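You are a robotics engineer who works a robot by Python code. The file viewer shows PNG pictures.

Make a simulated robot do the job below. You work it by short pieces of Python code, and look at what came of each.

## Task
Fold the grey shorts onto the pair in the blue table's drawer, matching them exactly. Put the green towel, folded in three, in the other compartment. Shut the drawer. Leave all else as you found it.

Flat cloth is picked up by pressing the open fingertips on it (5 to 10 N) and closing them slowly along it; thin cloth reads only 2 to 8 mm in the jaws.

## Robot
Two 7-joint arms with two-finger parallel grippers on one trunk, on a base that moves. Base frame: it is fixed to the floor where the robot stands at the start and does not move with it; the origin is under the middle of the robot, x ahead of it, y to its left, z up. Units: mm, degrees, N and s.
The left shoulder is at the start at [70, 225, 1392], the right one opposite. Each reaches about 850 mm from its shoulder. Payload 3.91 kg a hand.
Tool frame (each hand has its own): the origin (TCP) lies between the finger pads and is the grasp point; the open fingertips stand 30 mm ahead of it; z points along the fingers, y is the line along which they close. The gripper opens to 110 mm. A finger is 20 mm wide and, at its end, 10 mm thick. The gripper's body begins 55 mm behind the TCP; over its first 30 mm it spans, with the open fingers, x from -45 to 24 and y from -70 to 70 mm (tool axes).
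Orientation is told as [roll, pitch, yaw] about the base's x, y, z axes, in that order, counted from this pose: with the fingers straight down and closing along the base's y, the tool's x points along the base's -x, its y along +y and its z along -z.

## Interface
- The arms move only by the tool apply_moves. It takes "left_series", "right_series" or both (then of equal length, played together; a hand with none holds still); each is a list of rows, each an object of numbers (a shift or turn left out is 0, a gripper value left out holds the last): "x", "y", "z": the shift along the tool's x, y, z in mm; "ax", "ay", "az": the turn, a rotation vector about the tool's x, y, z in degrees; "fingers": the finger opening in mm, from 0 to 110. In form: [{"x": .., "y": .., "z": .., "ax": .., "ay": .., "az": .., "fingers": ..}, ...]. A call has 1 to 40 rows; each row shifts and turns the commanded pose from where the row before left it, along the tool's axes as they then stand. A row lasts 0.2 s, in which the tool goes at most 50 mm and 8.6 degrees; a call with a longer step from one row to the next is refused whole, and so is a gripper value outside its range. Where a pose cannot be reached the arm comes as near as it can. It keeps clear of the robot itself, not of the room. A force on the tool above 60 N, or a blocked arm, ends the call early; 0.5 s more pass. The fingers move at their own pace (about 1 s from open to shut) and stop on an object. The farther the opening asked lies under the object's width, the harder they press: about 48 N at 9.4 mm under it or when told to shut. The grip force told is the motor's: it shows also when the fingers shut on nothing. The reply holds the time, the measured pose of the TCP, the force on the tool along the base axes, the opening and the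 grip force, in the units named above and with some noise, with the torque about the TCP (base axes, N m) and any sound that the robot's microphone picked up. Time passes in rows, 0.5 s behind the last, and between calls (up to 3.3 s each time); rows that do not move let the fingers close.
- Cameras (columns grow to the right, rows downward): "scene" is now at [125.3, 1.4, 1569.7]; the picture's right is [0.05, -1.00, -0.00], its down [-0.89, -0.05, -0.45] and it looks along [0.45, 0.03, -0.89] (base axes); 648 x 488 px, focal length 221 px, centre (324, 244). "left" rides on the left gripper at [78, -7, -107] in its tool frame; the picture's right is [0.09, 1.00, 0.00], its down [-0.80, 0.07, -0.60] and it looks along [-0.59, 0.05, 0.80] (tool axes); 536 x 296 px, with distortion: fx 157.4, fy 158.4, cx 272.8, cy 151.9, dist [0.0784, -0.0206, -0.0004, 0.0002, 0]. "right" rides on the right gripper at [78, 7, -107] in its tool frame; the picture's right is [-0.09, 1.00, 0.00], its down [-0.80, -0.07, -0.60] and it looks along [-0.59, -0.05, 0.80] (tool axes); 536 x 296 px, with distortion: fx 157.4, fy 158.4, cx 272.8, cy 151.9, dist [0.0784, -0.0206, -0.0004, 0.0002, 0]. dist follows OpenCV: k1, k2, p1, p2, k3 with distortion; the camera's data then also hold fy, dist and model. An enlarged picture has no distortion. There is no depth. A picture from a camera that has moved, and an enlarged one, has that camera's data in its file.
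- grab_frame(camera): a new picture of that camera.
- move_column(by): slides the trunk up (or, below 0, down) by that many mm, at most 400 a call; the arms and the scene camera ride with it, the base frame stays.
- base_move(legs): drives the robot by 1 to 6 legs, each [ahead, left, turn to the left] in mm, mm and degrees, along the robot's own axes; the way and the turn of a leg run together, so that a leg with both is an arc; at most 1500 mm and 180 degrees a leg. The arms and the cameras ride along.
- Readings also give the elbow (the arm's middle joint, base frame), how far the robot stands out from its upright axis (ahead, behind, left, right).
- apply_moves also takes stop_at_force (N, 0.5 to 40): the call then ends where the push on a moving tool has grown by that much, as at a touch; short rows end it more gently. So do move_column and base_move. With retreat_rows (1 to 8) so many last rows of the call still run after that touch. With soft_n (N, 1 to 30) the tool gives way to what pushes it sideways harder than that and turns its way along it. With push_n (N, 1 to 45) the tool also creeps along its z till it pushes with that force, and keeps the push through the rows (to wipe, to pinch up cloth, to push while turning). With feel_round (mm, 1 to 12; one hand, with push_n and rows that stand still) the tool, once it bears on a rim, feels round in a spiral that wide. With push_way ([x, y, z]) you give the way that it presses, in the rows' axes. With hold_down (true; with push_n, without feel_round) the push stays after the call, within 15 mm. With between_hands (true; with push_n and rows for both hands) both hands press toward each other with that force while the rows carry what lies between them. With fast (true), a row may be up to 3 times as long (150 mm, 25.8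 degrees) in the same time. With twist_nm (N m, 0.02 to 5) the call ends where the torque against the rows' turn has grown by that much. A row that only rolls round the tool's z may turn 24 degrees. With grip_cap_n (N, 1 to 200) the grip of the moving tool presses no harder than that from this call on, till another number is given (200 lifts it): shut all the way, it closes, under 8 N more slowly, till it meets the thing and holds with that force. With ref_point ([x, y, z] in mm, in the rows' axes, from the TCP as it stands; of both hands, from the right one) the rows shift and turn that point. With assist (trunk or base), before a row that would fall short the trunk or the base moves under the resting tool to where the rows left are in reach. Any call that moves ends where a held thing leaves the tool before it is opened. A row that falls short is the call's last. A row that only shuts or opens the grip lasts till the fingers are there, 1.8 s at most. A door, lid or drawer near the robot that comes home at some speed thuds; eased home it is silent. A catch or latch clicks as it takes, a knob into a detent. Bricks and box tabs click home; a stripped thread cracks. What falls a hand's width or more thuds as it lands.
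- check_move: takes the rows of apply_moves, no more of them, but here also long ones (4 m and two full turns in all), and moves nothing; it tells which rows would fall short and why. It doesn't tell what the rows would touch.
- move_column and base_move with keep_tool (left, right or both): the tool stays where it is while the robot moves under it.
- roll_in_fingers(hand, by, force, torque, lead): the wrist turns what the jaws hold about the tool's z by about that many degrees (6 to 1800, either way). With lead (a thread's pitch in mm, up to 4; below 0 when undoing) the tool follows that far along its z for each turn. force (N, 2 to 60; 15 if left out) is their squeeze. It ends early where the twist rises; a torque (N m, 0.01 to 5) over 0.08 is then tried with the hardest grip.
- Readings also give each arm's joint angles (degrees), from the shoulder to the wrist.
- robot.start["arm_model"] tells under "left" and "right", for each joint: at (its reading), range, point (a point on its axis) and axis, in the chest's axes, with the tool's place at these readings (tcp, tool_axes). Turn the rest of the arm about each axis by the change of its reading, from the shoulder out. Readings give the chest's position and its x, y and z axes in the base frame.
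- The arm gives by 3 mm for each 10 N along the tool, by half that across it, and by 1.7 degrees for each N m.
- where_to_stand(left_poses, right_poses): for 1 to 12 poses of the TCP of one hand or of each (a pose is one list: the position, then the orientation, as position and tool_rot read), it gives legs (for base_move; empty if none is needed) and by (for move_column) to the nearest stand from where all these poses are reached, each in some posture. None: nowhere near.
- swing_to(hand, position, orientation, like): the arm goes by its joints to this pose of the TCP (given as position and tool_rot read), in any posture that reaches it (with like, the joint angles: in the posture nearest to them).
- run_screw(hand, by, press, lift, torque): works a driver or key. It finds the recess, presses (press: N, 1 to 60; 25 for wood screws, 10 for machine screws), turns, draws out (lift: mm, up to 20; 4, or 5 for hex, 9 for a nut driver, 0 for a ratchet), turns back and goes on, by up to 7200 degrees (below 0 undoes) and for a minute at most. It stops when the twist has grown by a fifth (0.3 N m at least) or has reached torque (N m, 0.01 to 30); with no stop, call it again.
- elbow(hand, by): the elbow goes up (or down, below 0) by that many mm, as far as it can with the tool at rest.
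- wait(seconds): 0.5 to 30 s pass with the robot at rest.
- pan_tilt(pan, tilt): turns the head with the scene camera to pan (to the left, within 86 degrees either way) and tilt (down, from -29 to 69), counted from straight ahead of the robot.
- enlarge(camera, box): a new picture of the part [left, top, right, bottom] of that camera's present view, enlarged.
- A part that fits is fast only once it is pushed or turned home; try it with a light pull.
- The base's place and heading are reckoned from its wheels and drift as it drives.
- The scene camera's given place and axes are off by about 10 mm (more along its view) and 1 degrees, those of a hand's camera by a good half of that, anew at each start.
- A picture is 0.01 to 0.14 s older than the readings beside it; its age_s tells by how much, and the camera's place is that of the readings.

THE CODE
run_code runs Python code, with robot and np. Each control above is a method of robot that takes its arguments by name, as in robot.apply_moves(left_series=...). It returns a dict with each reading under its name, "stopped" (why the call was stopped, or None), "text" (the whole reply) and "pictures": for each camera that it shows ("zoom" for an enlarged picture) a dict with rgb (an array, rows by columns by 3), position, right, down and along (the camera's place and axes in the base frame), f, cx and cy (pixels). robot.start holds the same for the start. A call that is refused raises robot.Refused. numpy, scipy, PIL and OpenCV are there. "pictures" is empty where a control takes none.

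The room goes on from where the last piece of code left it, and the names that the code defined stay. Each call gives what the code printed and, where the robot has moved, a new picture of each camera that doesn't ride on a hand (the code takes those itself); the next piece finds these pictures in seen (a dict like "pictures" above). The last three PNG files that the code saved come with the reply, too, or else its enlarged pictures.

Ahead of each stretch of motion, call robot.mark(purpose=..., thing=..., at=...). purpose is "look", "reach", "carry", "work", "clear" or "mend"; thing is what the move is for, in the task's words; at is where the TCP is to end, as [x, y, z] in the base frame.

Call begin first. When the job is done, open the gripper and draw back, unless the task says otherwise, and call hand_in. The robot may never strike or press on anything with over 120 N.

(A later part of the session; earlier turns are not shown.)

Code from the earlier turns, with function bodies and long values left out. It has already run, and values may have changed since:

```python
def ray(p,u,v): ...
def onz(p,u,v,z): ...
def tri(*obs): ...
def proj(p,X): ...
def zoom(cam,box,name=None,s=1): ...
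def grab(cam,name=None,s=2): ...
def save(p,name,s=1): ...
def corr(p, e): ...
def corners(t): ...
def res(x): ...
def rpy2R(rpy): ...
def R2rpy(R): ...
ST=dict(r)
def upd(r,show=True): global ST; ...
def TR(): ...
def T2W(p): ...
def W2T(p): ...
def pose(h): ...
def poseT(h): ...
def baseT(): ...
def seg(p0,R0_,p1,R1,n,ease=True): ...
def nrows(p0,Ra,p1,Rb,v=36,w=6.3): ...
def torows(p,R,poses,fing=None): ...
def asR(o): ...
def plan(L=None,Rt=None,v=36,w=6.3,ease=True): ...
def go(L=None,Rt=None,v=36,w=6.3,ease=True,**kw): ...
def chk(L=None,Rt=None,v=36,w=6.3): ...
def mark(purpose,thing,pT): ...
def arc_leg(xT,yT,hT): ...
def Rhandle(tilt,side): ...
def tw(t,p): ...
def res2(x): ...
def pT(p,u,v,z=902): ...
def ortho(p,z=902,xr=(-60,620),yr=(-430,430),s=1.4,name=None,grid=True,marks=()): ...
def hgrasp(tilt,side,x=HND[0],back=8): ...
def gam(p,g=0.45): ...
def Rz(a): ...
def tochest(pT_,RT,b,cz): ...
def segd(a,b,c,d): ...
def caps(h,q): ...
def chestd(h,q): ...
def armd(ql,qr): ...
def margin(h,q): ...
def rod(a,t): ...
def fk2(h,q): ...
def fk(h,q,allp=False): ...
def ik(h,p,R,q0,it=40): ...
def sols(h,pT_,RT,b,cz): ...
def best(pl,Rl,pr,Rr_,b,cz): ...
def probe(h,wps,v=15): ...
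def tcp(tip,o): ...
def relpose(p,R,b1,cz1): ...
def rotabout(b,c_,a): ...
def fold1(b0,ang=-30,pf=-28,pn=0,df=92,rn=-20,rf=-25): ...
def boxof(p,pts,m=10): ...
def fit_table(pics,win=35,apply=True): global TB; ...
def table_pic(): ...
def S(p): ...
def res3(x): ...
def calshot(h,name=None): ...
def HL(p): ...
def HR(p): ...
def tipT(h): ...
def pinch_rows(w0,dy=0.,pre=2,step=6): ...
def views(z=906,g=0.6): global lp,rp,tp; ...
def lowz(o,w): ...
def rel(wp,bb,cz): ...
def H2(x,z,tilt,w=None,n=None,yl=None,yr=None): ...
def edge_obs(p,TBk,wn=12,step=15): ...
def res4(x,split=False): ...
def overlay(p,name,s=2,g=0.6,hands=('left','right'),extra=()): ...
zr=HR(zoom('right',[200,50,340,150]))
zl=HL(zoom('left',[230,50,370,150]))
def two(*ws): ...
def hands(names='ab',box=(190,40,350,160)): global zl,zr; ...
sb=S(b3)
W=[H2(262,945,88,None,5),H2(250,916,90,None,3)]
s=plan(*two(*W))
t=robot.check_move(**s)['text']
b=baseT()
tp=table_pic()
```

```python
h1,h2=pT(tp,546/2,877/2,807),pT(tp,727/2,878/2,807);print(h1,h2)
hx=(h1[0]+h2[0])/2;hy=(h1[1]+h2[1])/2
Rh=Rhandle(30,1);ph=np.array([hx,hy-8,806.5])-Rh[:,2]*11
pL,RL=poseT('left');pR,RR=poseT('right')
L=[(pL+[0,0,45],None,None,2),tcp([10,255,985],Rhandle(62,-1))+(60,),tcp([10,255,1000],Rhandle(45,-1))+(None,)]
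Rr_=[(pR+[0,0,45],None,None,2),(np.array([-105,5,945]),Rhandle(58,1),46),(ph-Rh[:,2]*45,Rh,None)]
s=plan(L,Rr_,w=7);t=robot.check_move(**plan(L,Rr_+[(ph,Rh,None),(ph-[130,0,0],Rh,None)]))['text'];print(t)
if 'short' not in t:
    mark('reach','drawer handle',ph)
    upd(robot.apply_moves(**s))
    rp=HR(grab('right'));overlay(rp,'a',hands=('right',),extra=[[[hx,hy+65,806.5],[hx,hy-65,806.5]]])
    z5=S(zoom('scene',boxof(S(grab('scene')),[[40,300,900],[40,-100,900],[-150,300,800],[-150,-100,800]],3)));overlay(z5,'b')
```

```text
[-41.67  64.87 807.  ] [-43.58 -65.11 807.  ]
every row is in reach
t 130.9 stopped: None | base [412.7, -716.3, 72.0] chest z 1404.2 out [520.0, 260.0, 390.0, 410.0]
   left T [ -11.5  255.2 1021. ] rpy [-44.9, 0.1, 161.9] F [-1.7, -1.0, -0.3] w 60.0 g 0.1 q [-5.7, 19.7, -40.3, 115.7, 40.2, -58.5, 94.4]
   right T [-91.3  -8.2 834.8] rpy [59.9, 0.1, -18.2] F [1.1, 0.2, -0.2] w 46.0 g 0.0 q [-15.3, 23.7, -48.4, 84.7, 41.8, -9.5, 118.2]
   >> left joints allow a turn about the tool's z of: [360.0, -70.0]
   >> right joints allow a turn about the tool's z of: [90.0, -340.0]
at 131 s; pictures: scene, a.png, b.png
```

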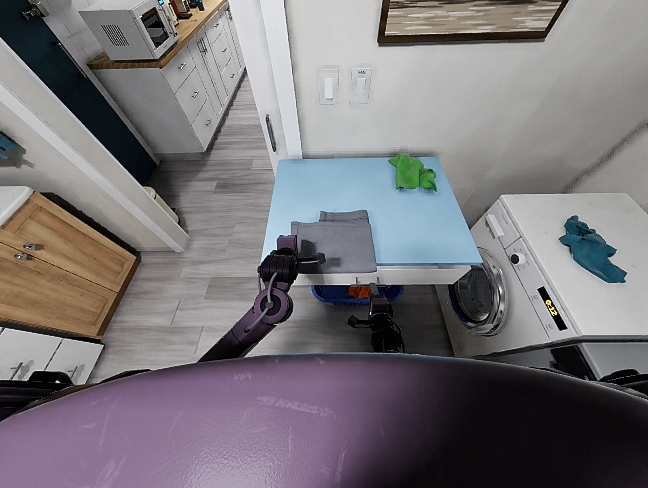

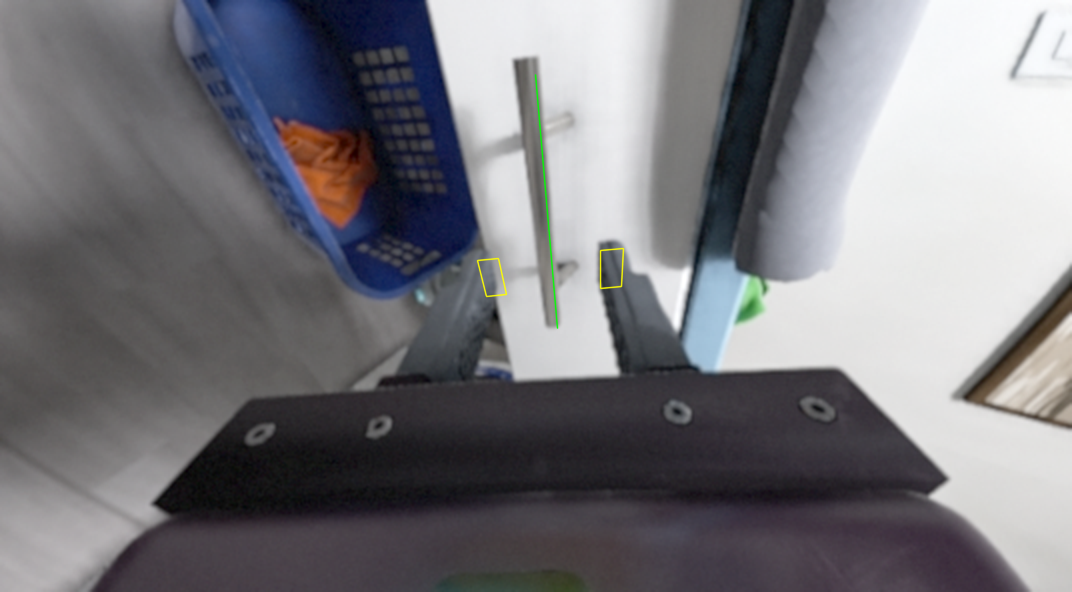

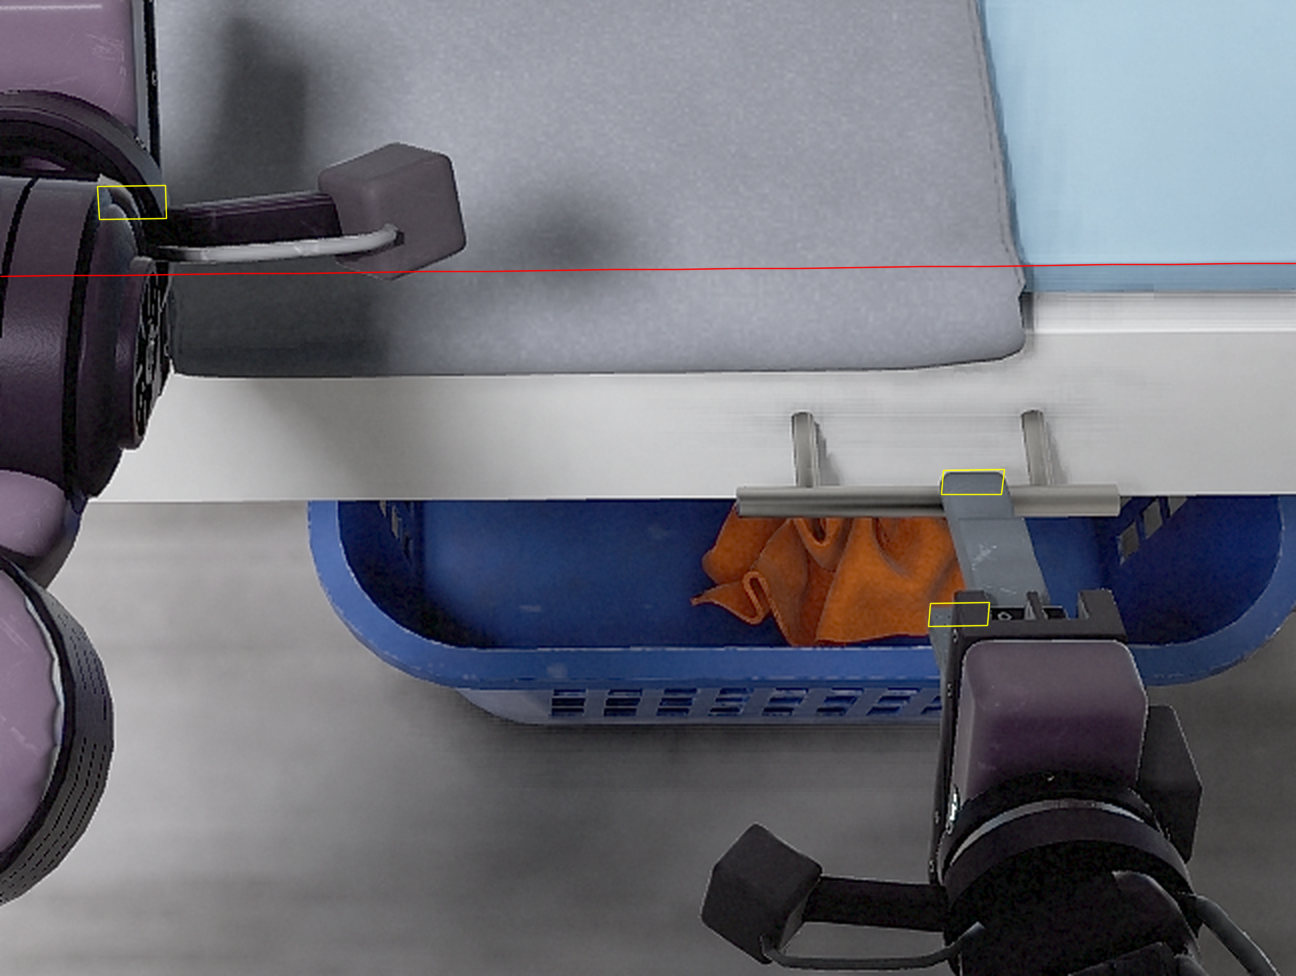

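```python
go(Rt=[(ph,Rh,32)],v=20)
upd(robot.apply_moves(right_series=[{'fingers':0}]),False);print(ST['right_width'])
if 6<ST['right_width']<18:
    p,R=poseT('right')
    mark('work','drawer',p-[390,0,0])
    go(Rt=[(p-[130,0,0],None,None)],v=26,soft_n=10)
    b=baseT()
    upd(robot.base_move(legs=[arc_leg(b[0]-300,b[1],b[2])],stop_at_force=22))
    tp=table_pic();fit_table([tp]);print(poseT('right')[0],'opened',p[0]-poseT('right')[0][0])
```

```text
t 131.9 stopped: None | base [412.7, -716.3, 72.0] chest z 1404.4 out [520.0, 260.0, 390.0, 390.0]
   left T [ -11.   255.4 1020.9] rpy [-44.9, 0.1, 161.9] F [-1.4, -1.4, -0.6] w 60.0 g 0.0 q [-5.7, 19.7, -40.4, 115.7, 40.2, -58.6, 94.4]
   right T [-51.3  -7.5 811.4] rpy [59.9, 0.1, -18.2] F [2.3, 0.4, -1.5] w 31.9 g 0.0 q [-8.6, 19.9, -47.8, 74.7, 37.9, -8.2, 121.3]
   >> right joints allow a turn about the tool's z of: [90.0, -360.0]
10.6
t 134.6 stopped: None | base [412.6, -716.3, 72.0] chest z 1404.4 out [520.0, 260.0, 390.0, 410.0]
   left T [ -10.9  255.5 1020.8] rpy [-44.8, 0.1, 161.9] F [-1.3, -0.9, -0.8] w 60.0 g 0.0 q [-5.8, 19.8, -40.5, 115.9, 40.5, -58.5, 94.3]
   right T [-173.5   -7.3  811.1] rpy [60.4, 0.0, -18.3] F [3.1, 14.2, -1.8] w 10.6 g 48.2 q [-24.1, 22.3, -49.8, 82.0, 47.7, 0.4, 118.4]
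   >> right joints allow a turn about the tool's z of: [90.0, -320.0]
t 140.3 stopped: stopped in leg 1: the force on the tool changed by as much as was asked; the commanded pose now lies on the row's line, as far along as the tool got | base [342.7, -923.6, 71.8] chest z 1404.4 out [520.0, 260.0, 390.0, 400.0]
   left T [-230.7  254.8 1021. ] rpy [-44.9, 0.1, 161.8] F [-1.6, -1.1, -1.6] w 60.0 g 0.0 q [-5.7, 19.6, -40.3, 115.6, 40.1, -58.6, 94.5]
   right T [-390.4   -6.6  811.2] rpy [60.8, 0.1, -18.4] F [0.9, 1.3, 1.0] w 10.6 g 48.4 q [-23.6, 21.9, -49.6, 81.5, 47.5, 0.6, 118.5]
   >> stopped in leg 1: the force on the tool changed by as much as was asked; the commanded pose now lies on the row's line, as far along as the tool got
fit [ 0.31  1.54 -0.13] {'F': (45, -0.6), 'B': (62, -0.6), 'L': (49, -0.1), 'R': (55, -0.4)}
fit [ 0.01 -0.03  0.01] {'F': (45, -0.5), 'B': (61, -0.5), 'L': (50, -0.0), 'R': (55, -0.5)}
base [-703.52  143.26    0.01]
[-391.96   -7.64  811.2 ] opened 339.6282135844033
at 140 s; pictures: scene, 299_zoom.png
```

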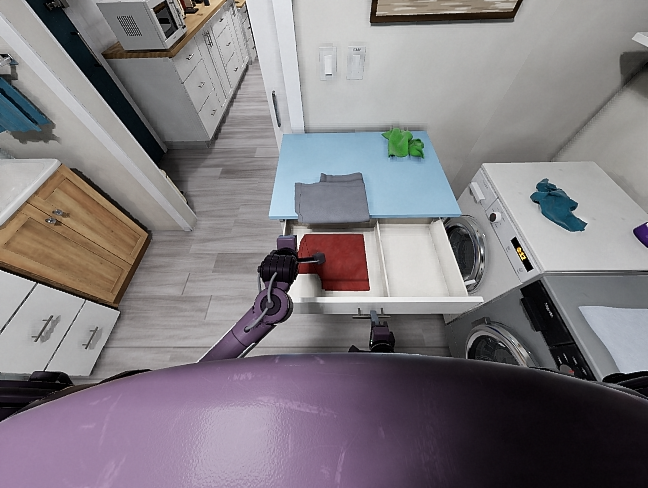

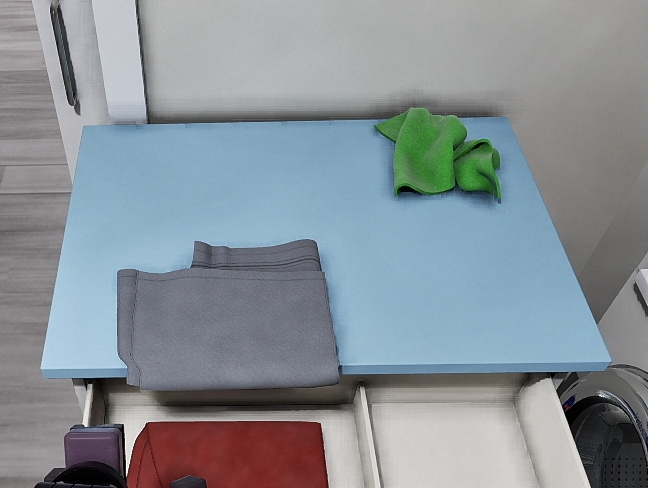

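```python
p,R=poseT('right');cz=ST['chest position'][2];bC=[-600,120,0]
YL,YR=230,2
w=H2(-95,985,32,64)
L=[None,None,None,rel(w[0],bC,cz)]
Rr_=[(p,R,44,2),(p-R[:,2]*42+[0,0,4],R,None,2),(np.array([-425,-2,935]),Rhandle(35,1),64),rel(w[1],bC,cz)]
s=plan(L,Rr_,ease=False);t=robot.check_move(**s)['text'];print(t)
if 'short' not in t:
    mark('reach','grey shorts, crease',H2(-5,903,15)[1][0])
    upd(robot.apply_moves(**s),False)
    upd(robot.base_move(legs=[arc_leg(*bC)]))
    tp=table_pic();fit_table([tp])
    def drawer_pic():
        return S(zoom('scene',boxof(S(grab('scene')),[[120,370,900],[120,-370,900],[-360,370,870],[-360,-370,870]],3)))
    dp=drawer_pic();save(gam(dp,0.7),'a',2);_=ortho(gam(dp,0.7),z=745,xr=(-350,100),yr=(-400,400),s=1.5,name='b');hands('c')
```

```text
every row is in reach
t 146.3 stopped: None | base [397.8, -835.5, 71.9] chest z 1404.5 out [530.0, 260.0, 390.0, 400.0]
   left T [-120.7  229.1 1000.8] rpy [-57.9, -0.1, 161.8] F [-1.2, -1.3, -0.5] w 64.0 g 0.2 q [-8.5, 20.9, -42.9, 109.7, 41.0, -37.5, 98.8]
   right T [-122.5    1.8 1000.9] rpy [58.0, -0.1, -18.4] F [2.4, 0.3, 0.6] w 63.6 g 0.0 q [-9.4, 21.7, -42.0, 110.4, 40.6, -37.3, 99.1]
fit [ 1.31 -1.81 -0.13] {'F': (43, -0.6), 'B': (60, -0.3), 'L': (51, 0.1), 'R': (55, -0.0)}
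fit [-0.07  0.15 -0.02] {'F': (43, -0.4), 'B': (58, -0.2), 'L': (51, -0.0), 'R': (55, 0.0)}
base [-601.72  118.62    0.25]
at 146 s; pictures: scene, a.png, b.png, c.png
```

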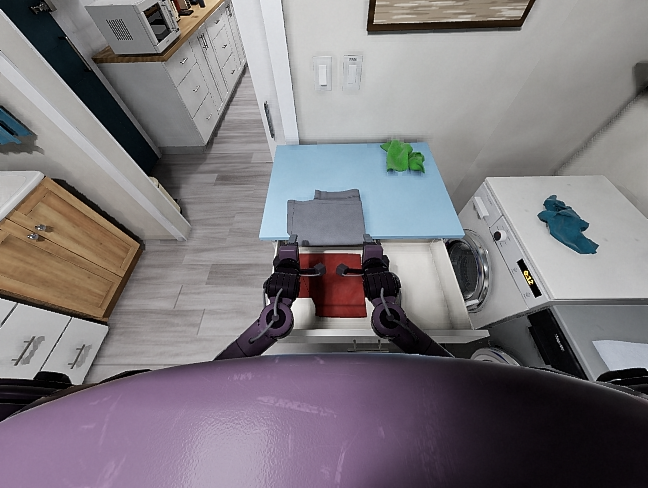

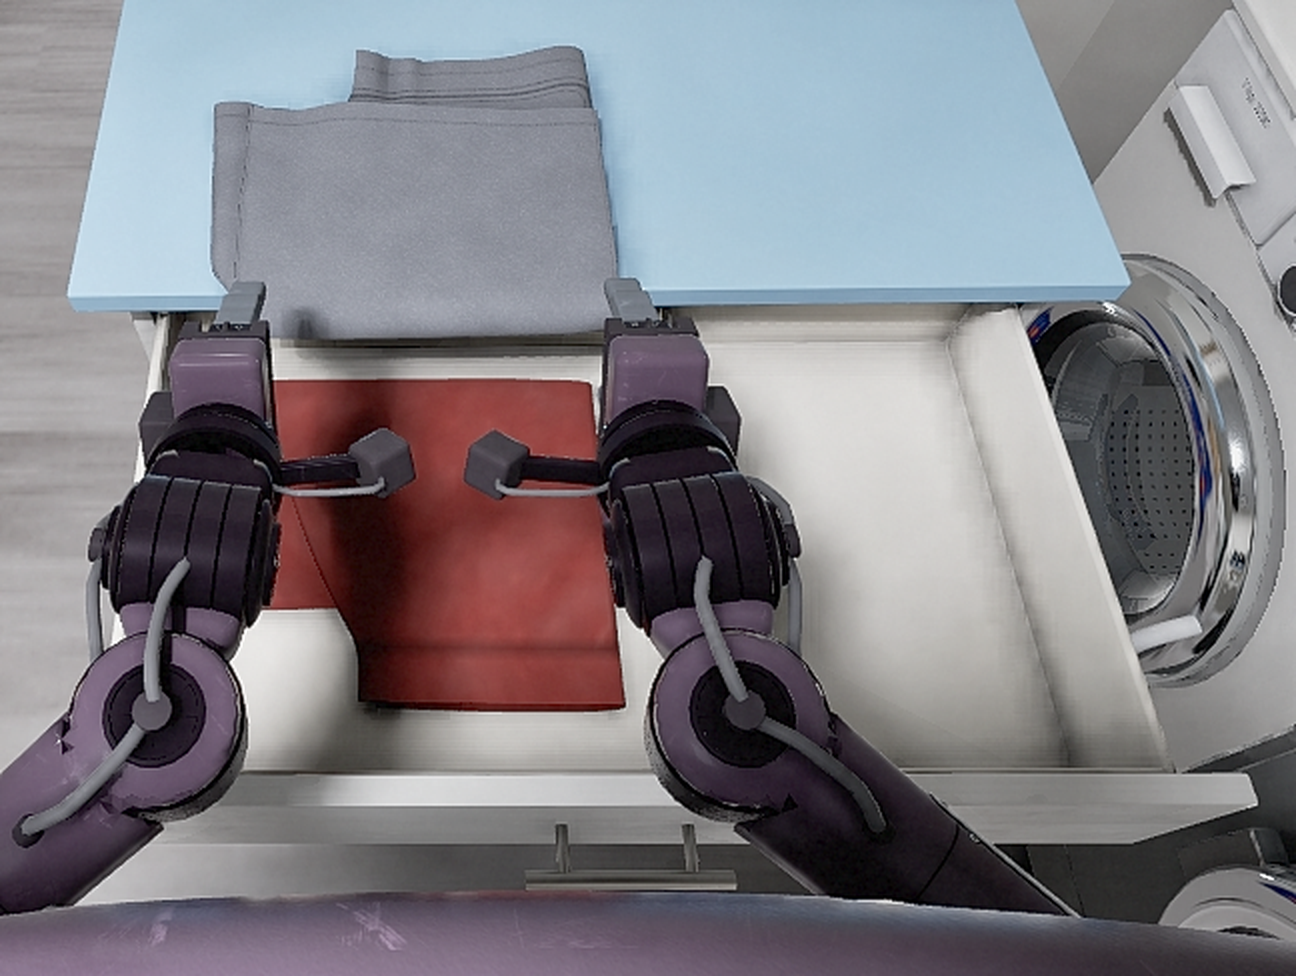

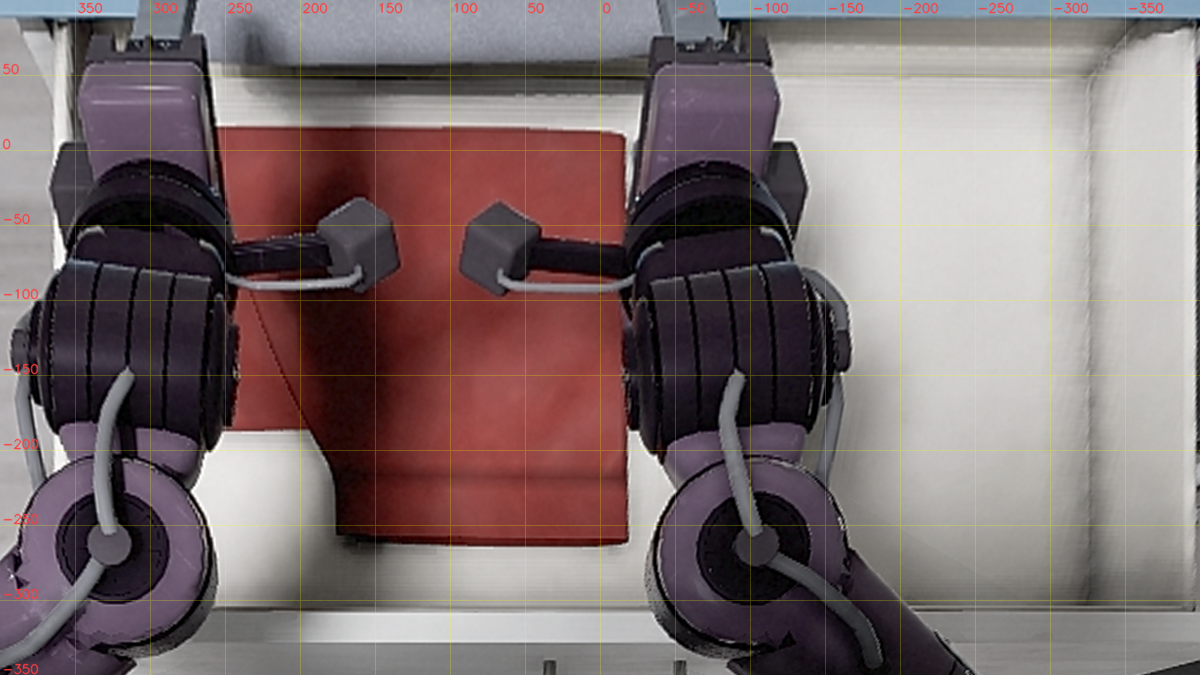

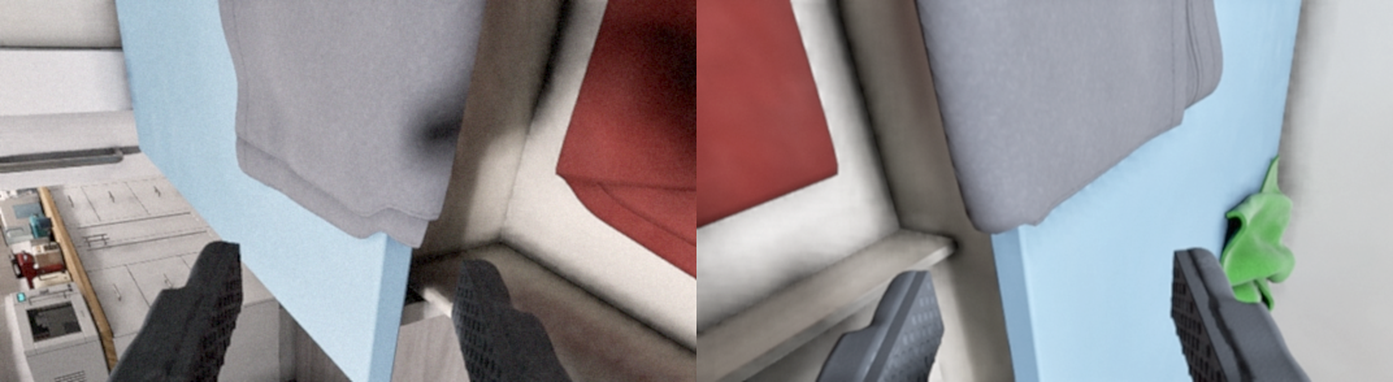

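```python
W0=zl['rgb'].shape[1]
X,e=tri((dp,590/2,384/2),(zr,837/1.3-W0,173/1.3));print('red back right',W2T(X),e)
X,e=tri((sb if False else dp,590/2,384/2),(zr,837/1.3-W0,173/1.3))
for zz in(735,745): print(zz,'red back left',pT(zl,556/1.3,174/1.3,zz),'floor corner L',pT(zl,498/1.3,240/1.3,zz),'scene floor corner R',pT(dp,948/2,340/2,zz))
print('crease ends',pT(zl,438/1.3,220/1.3,900),pT(zl,420/1.3,247/1.3,900),pT(zr,985/1.3-W0,232/1.3,900))
YL,YR=230,4
W=[H2(-62,925,18),H2(-5,903,15,None,4)]
rest=[H2(-30,990,35),H2(-70,1135,62),H2(-272,1005,68),H2(-140,870,60),H2(-25,778,50)]
print(robot.check_move(**plan(*two(*(W+rest)),v=48,w=8.4,ease=False))['text'])
```

```text
red back right [ 13.04 -16.29 738.96] [0.4, 0.4]
735 red back left [ 22.57 264.4  735.  ] floor corner L [ 57.68 329.85 735.  ] scene floor corner R [  55.84 -333.37  735.  ]
745 red back left [ 15.4  261.16 745.  ] floor corner L [ 49.44 324.61 745.  ] scene floor corner R [  49.66 -328.08  745.  ]
crease ends [-41.33 249.34 900.  ] [-32.27 266.9  900.  ] [-29.43 -15.17 900.  ]
every row is in reach
at 146 s; pictures: scene
```

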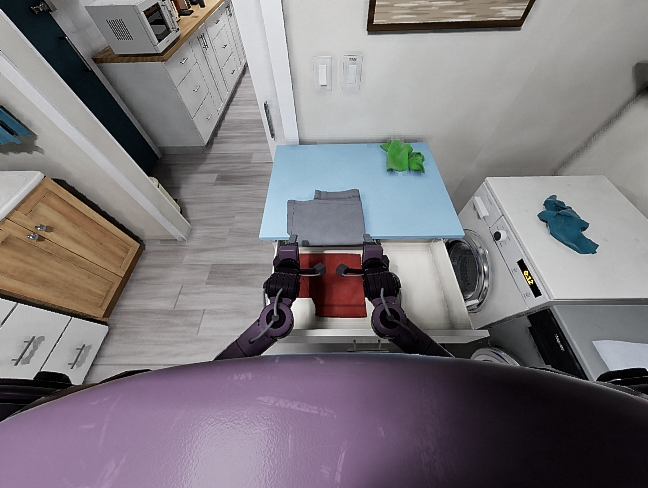

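```python
mark('reach','grey shorts, crease',W[1][1][0])
go(*two(*W),v=25);print(tipT('left'),tipT('right'));hands('a')
z5=S(zoom('scene',boxof(S(grab('scene')),[[60,310,900],[60,-60,900],[-130,310,900],[-130,-60,900]],3)));overlay(z5,'b')
```

```text
t 148.2 stopped: None | base [397.7, -835.5, 71.9] chest z 1404.2 out [610.0, 260.0, 350.0, 350.0]
   left T [-34.5 229.8 911.8] rpy [-74.8, 0.2, 161.8] F [-2.1, -2.4, -1.2] w 64.0 g 0.0 q [4.2, 10.7, -43.4, 70.6, 37.1, -3.6, 113.8]
   right T [-35.    4.8 911.8] rpy [74.7, -0.1, -18.6] F [1.2, 0.0, 1.8] w 63.6 g 0.0 q [3.6, 11.1, -42.6, 71.2, 37.1, -3.6, 113.4]
   >> left joints allow a turn about the tool's z of: [360.0, -80.0]
   >> right joints allow a turn about the tool's z of: [80.0, -360.0]
[ -5.52 229.85 903.93] [ -6.11   4.64 903.88]
at 148 s; pictures: scene, a.png, b.png
```

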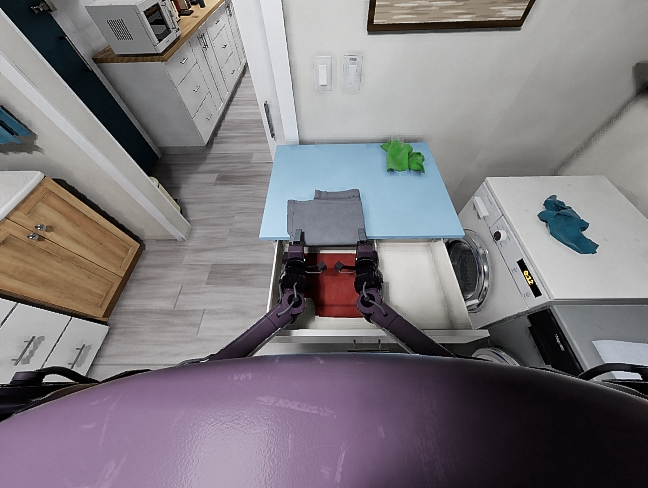

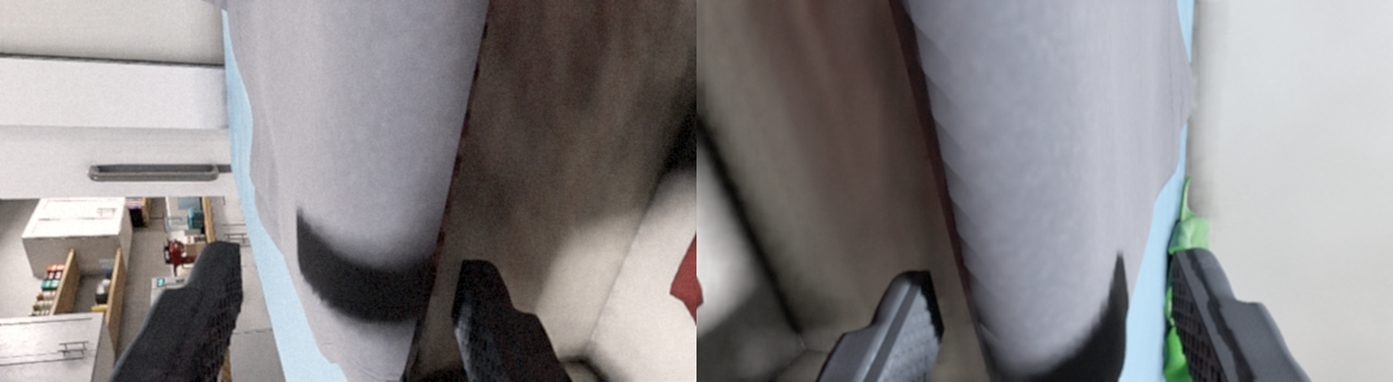

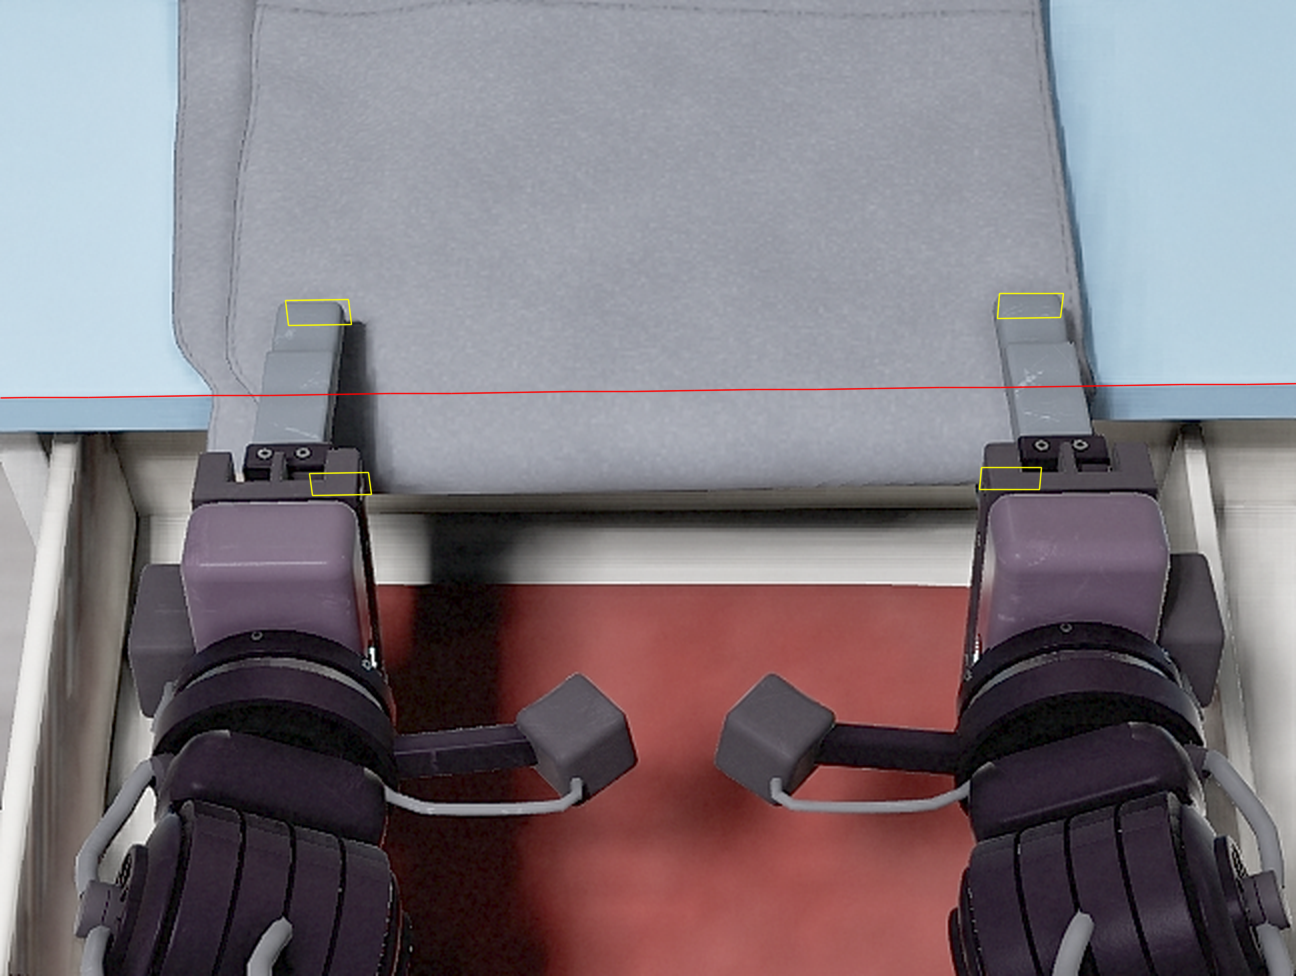

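```python
pL,RL=poseT('left');pR,RR=poseT('right')
go([(pL+[0,0,2],None,0,5)],[(pR+[0,0,2],None,0,5)])
if min(ST['left_width'],ST['right_width'])>3:
    mark('carry','grey shorts',H2(-25,778,50)[1][0])
    W=[H2(-30,985,32,None,4),H2(-55,1085,55,None,5),H2(-85,1135,64,None,3)]
    go(*two(*W),ease=False)
    dp=drawer_pic();save(gam(dp,0.7),'a',2);lp=HL(grab('left'));rp=HR(grab('right'));save(np.vstack([gam(lp,0.7)['rgb'],gam(rp,0.7)['rgb']]),'b',2)
```

```text
t 151.0 stopped: None | base [397.7, -835.5, 71.9] chest z 1404.2 out [600.0, 260.0, 350.0, 350.0]
   left T [-34.5 229.8 912.5] rpy [-75.0, 0.2, 161.7] F [-1.7, -2.9, 1.5] w 10.4 g 48.2 q [4.2, 10.6, -43.3, 70.5, 37.1, -3.3, 113.8]
   right T [-34.7   4.9 913.1] rpy [75.0, 0.0, -18.4] F [0.9, -0.3, 2.3] w 8.2 g 41.2 q [3.6, 11.2, -42.4, 71.3, 36.7, -3.3, 113.4]
   >> left joints allow a turn about the tool's z of: [360.0, -80.0]
   >> right joints allow a turn about the tool's z of: [80.0, -360.0]
t 154.0 stopped: None | base [397.7, -835.6, 71.9] chest z 1404.7 out [530.0, 260.0, 360.0, 360.0]
   left T [ -98.1  229.8 1162.4] rpy [-25.8, 0.1, 161.4] F [0.8, -1.4, -3.2] w 7.8 g 48.2 q [20.1, 14.3, -34.0, 118.6, 29.8, -107.6, 96.7]
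   right T [ -97.9    4.5 1161.4] rpy [26.1, 0.1, -18.3] F [2.3, -0.4, -1.6] w 7.6 g 38.2 q [18.5, 14.2, -31.9, 119.5, 27.6, -107.0, 97.5]
   >> left joints allow a turn about the tool's z of: [80.0, -90.0]
   >> right joints allow a turn about the tool's z of: [90.0, -80.0]
at 155 s; pictures: scene, a.png, b.png
```

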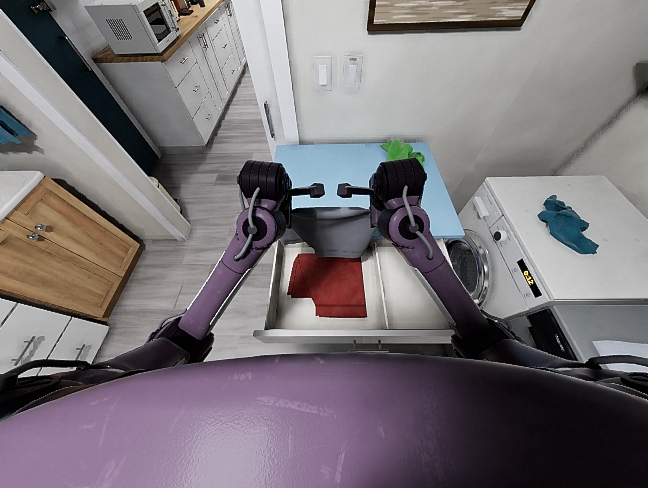

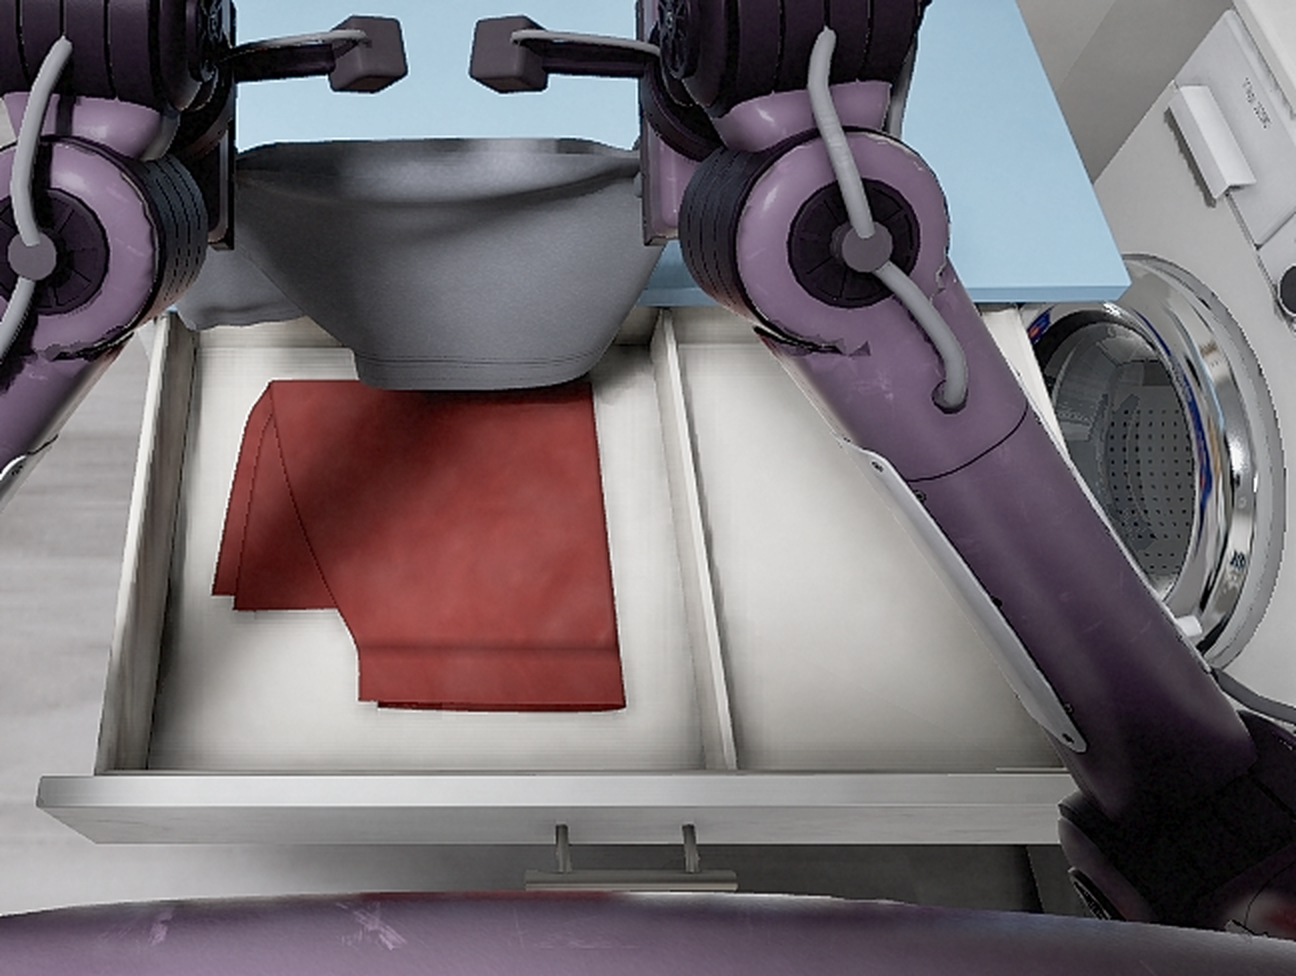

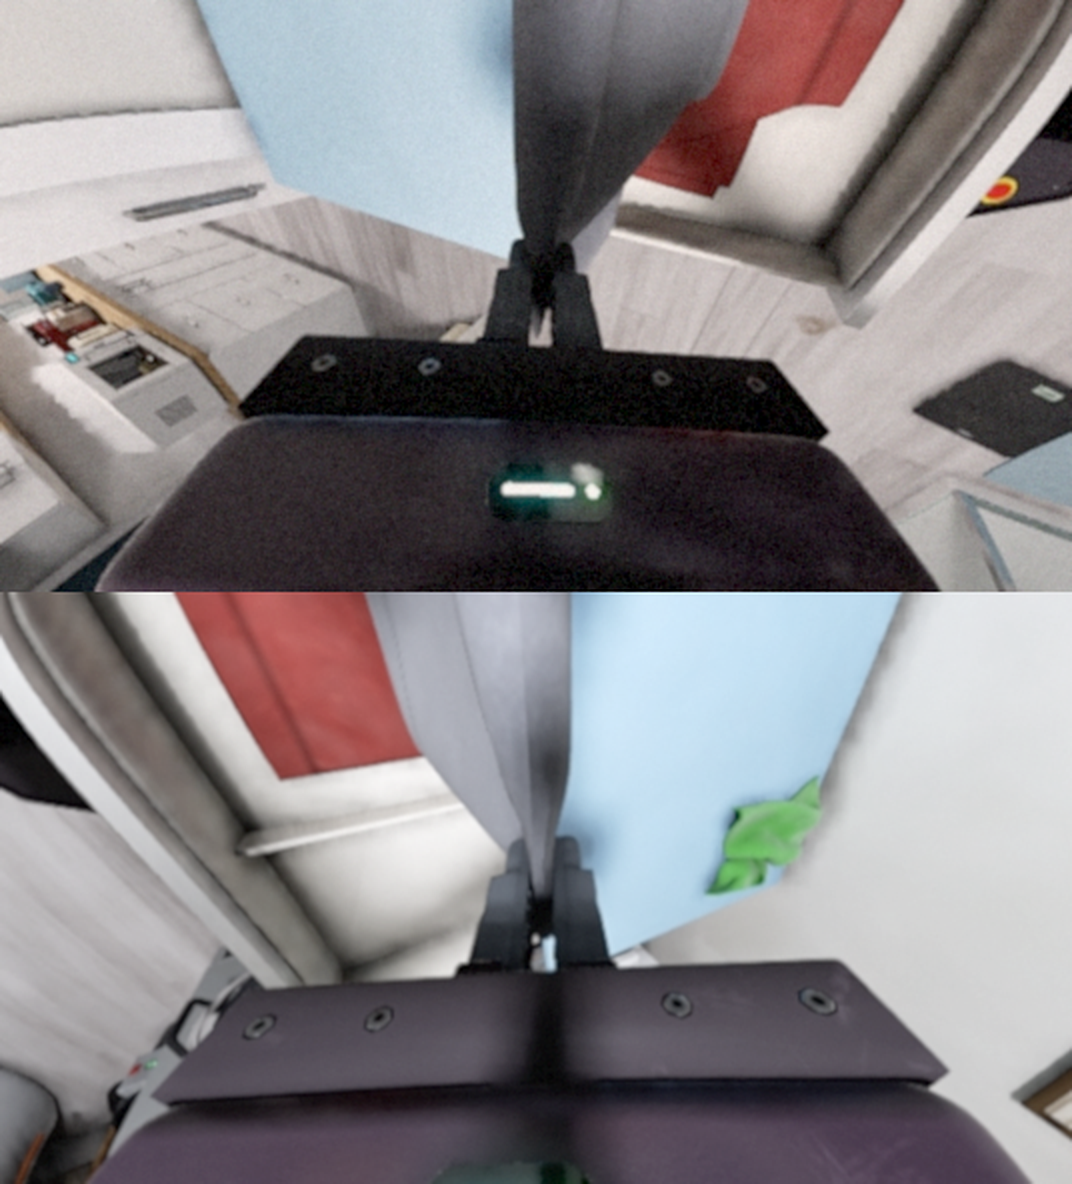

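```python
print(tipT('left'),tipT('right'))
X,e=tri((dp,372/2,387/2),(lp,706/2,99/2));print('waist left end',W2T(X),e)
for zz in(888,896): print('waist',[pT(dp,u/2,v/2,zz).round() for u,v in((358,378),(372,387),(480,390),(590,378))])
print('hem',[pT(dp,u/2,v/2,955).round() for u,v in((188,328),(300,316))])
print('red',[pT(dp,u/2,v/2,zz).round() for u,v,zz in((360,700,745),(626,708,743),(500,711,738),(212,594,736),(235,609,739),(272,381,743),(591,384,743))])
```

```text
[ -85.04  229.66 1135.39] [ -84.74    4.51 1134.46]
waist left end [-130.27  163.68  989.59] [6.9, 6.9]
waist [array([-65., 173., 888.]), array([-73., 163., 888.]), array([-76.,  86., 888.]), array([-67.,   7., 888.])]
waist [array([-70., 172., 896.]), array([-77., 162., 896.]), array([-80.,  86., 896.]), array([-71.,   9., 896.])]
hem [array([-64., 283., 955.]), array([-55., 208., 955.])]
red [array([-255.,  175.,  745.]), array([-261.,  -19.,  743.]), array([-261.,   72.,  738.]), array([-171.,  293.,  736.]), array([-184.,  274.,  739.]), array([ 17., 257., 743.]), array([ 11., -17., 743.])]
at 155 s; pictures: none, as the robot has not moved
```

```python
YL,YR=231,2
W1=[H2(-282,1012,66,None,9)]
W2=[H2(-278,992,66,None,2),H2(-255,968,65,None,2),H2(-228,932,64,None,3),H2(-188,906,62,None,3)]
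print(robot.check_move(**plan(*two(*(W1+W2))))['text'])
go(*two(*W1));go(*two(*W2),ease=False)
def dviews(z=752):
    global dp,lp,rp
    dp=drawer_pic();save(gam(dp,0.7),'a',2);_=ortho(gam(dp,0.7),z=z,xr=(-350,100),yr=(-400,400),s=1.5,name='b')
    lp=HL(grab('left'));rp=HR(grab('right'));save(np.vstack([gam(lp,0.7)['rgb'],gam(rp,0.7)['rgb']]),'c',2);print(tipT('left'),tipT('right'))
dviews()
```

```text
every row is in reach
t 161.8 stopped: None | base [397.7, -835.5, 71.9] chest z 1404.1 out [330.0, 260.0, 510.0, 510.0]
   left T [-295.1  229.5 1038.7] rpy [-24.2, 0.2, 161.8] F [4.5, -1.4, -2.3] w 7.8 g 47.8 q [-3.5, 46.7, -55.1, 139.3, 12.1, -86.5, 144.8]
   right T [-294.9    2.1 1040.1] rpy [24.2, 0.1, -18.2] F [-1.1, 1.2, -2.1] w 7.4 g 37.8 q [-6.0, 47.6, -53.1, 140.2, 14.6, -85.6, 141.6]
   >> left joints allow a turn about the tool's z of: [360.0, 0.0]
   >> right joints allow a turn about the tool's z of: [0.0, -360.0]
t 164.4 stopped: None | base [397.7, -835.5, 71.9] chest z 1404.8 out [420.0, 260.0, 460.0, 450.0]
   left T [-203.4  230.3  933. ] rpy [-28.0, -0.2, 161.2] F [5.2, -3.2, -0.9] w 7.8 g 47.9 q [-2.5, 34.0, -47.9, 112.8, 8.4, -68.2, 137.7]
   right T [-204.3    2.1  932.5] rpy [27.8, 0.1, -18.4] F [-4.2, 2.0, -1.9] w 7.6 g 37.7 q [-6.5, 32.1, -43.9, 113.4, 11.4, -67.5, 131.9]
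   >> left joints allow a turn about the tool's z of: [360.0, -110.0]
   >> right joints allow a turn about the tool's z of: [110.0, -360.0]
[-189.35  230.31  906.51] [-190.33    2.17  905.96]
at 165 s; pictures: scene, a.png, b.png, c.png
```

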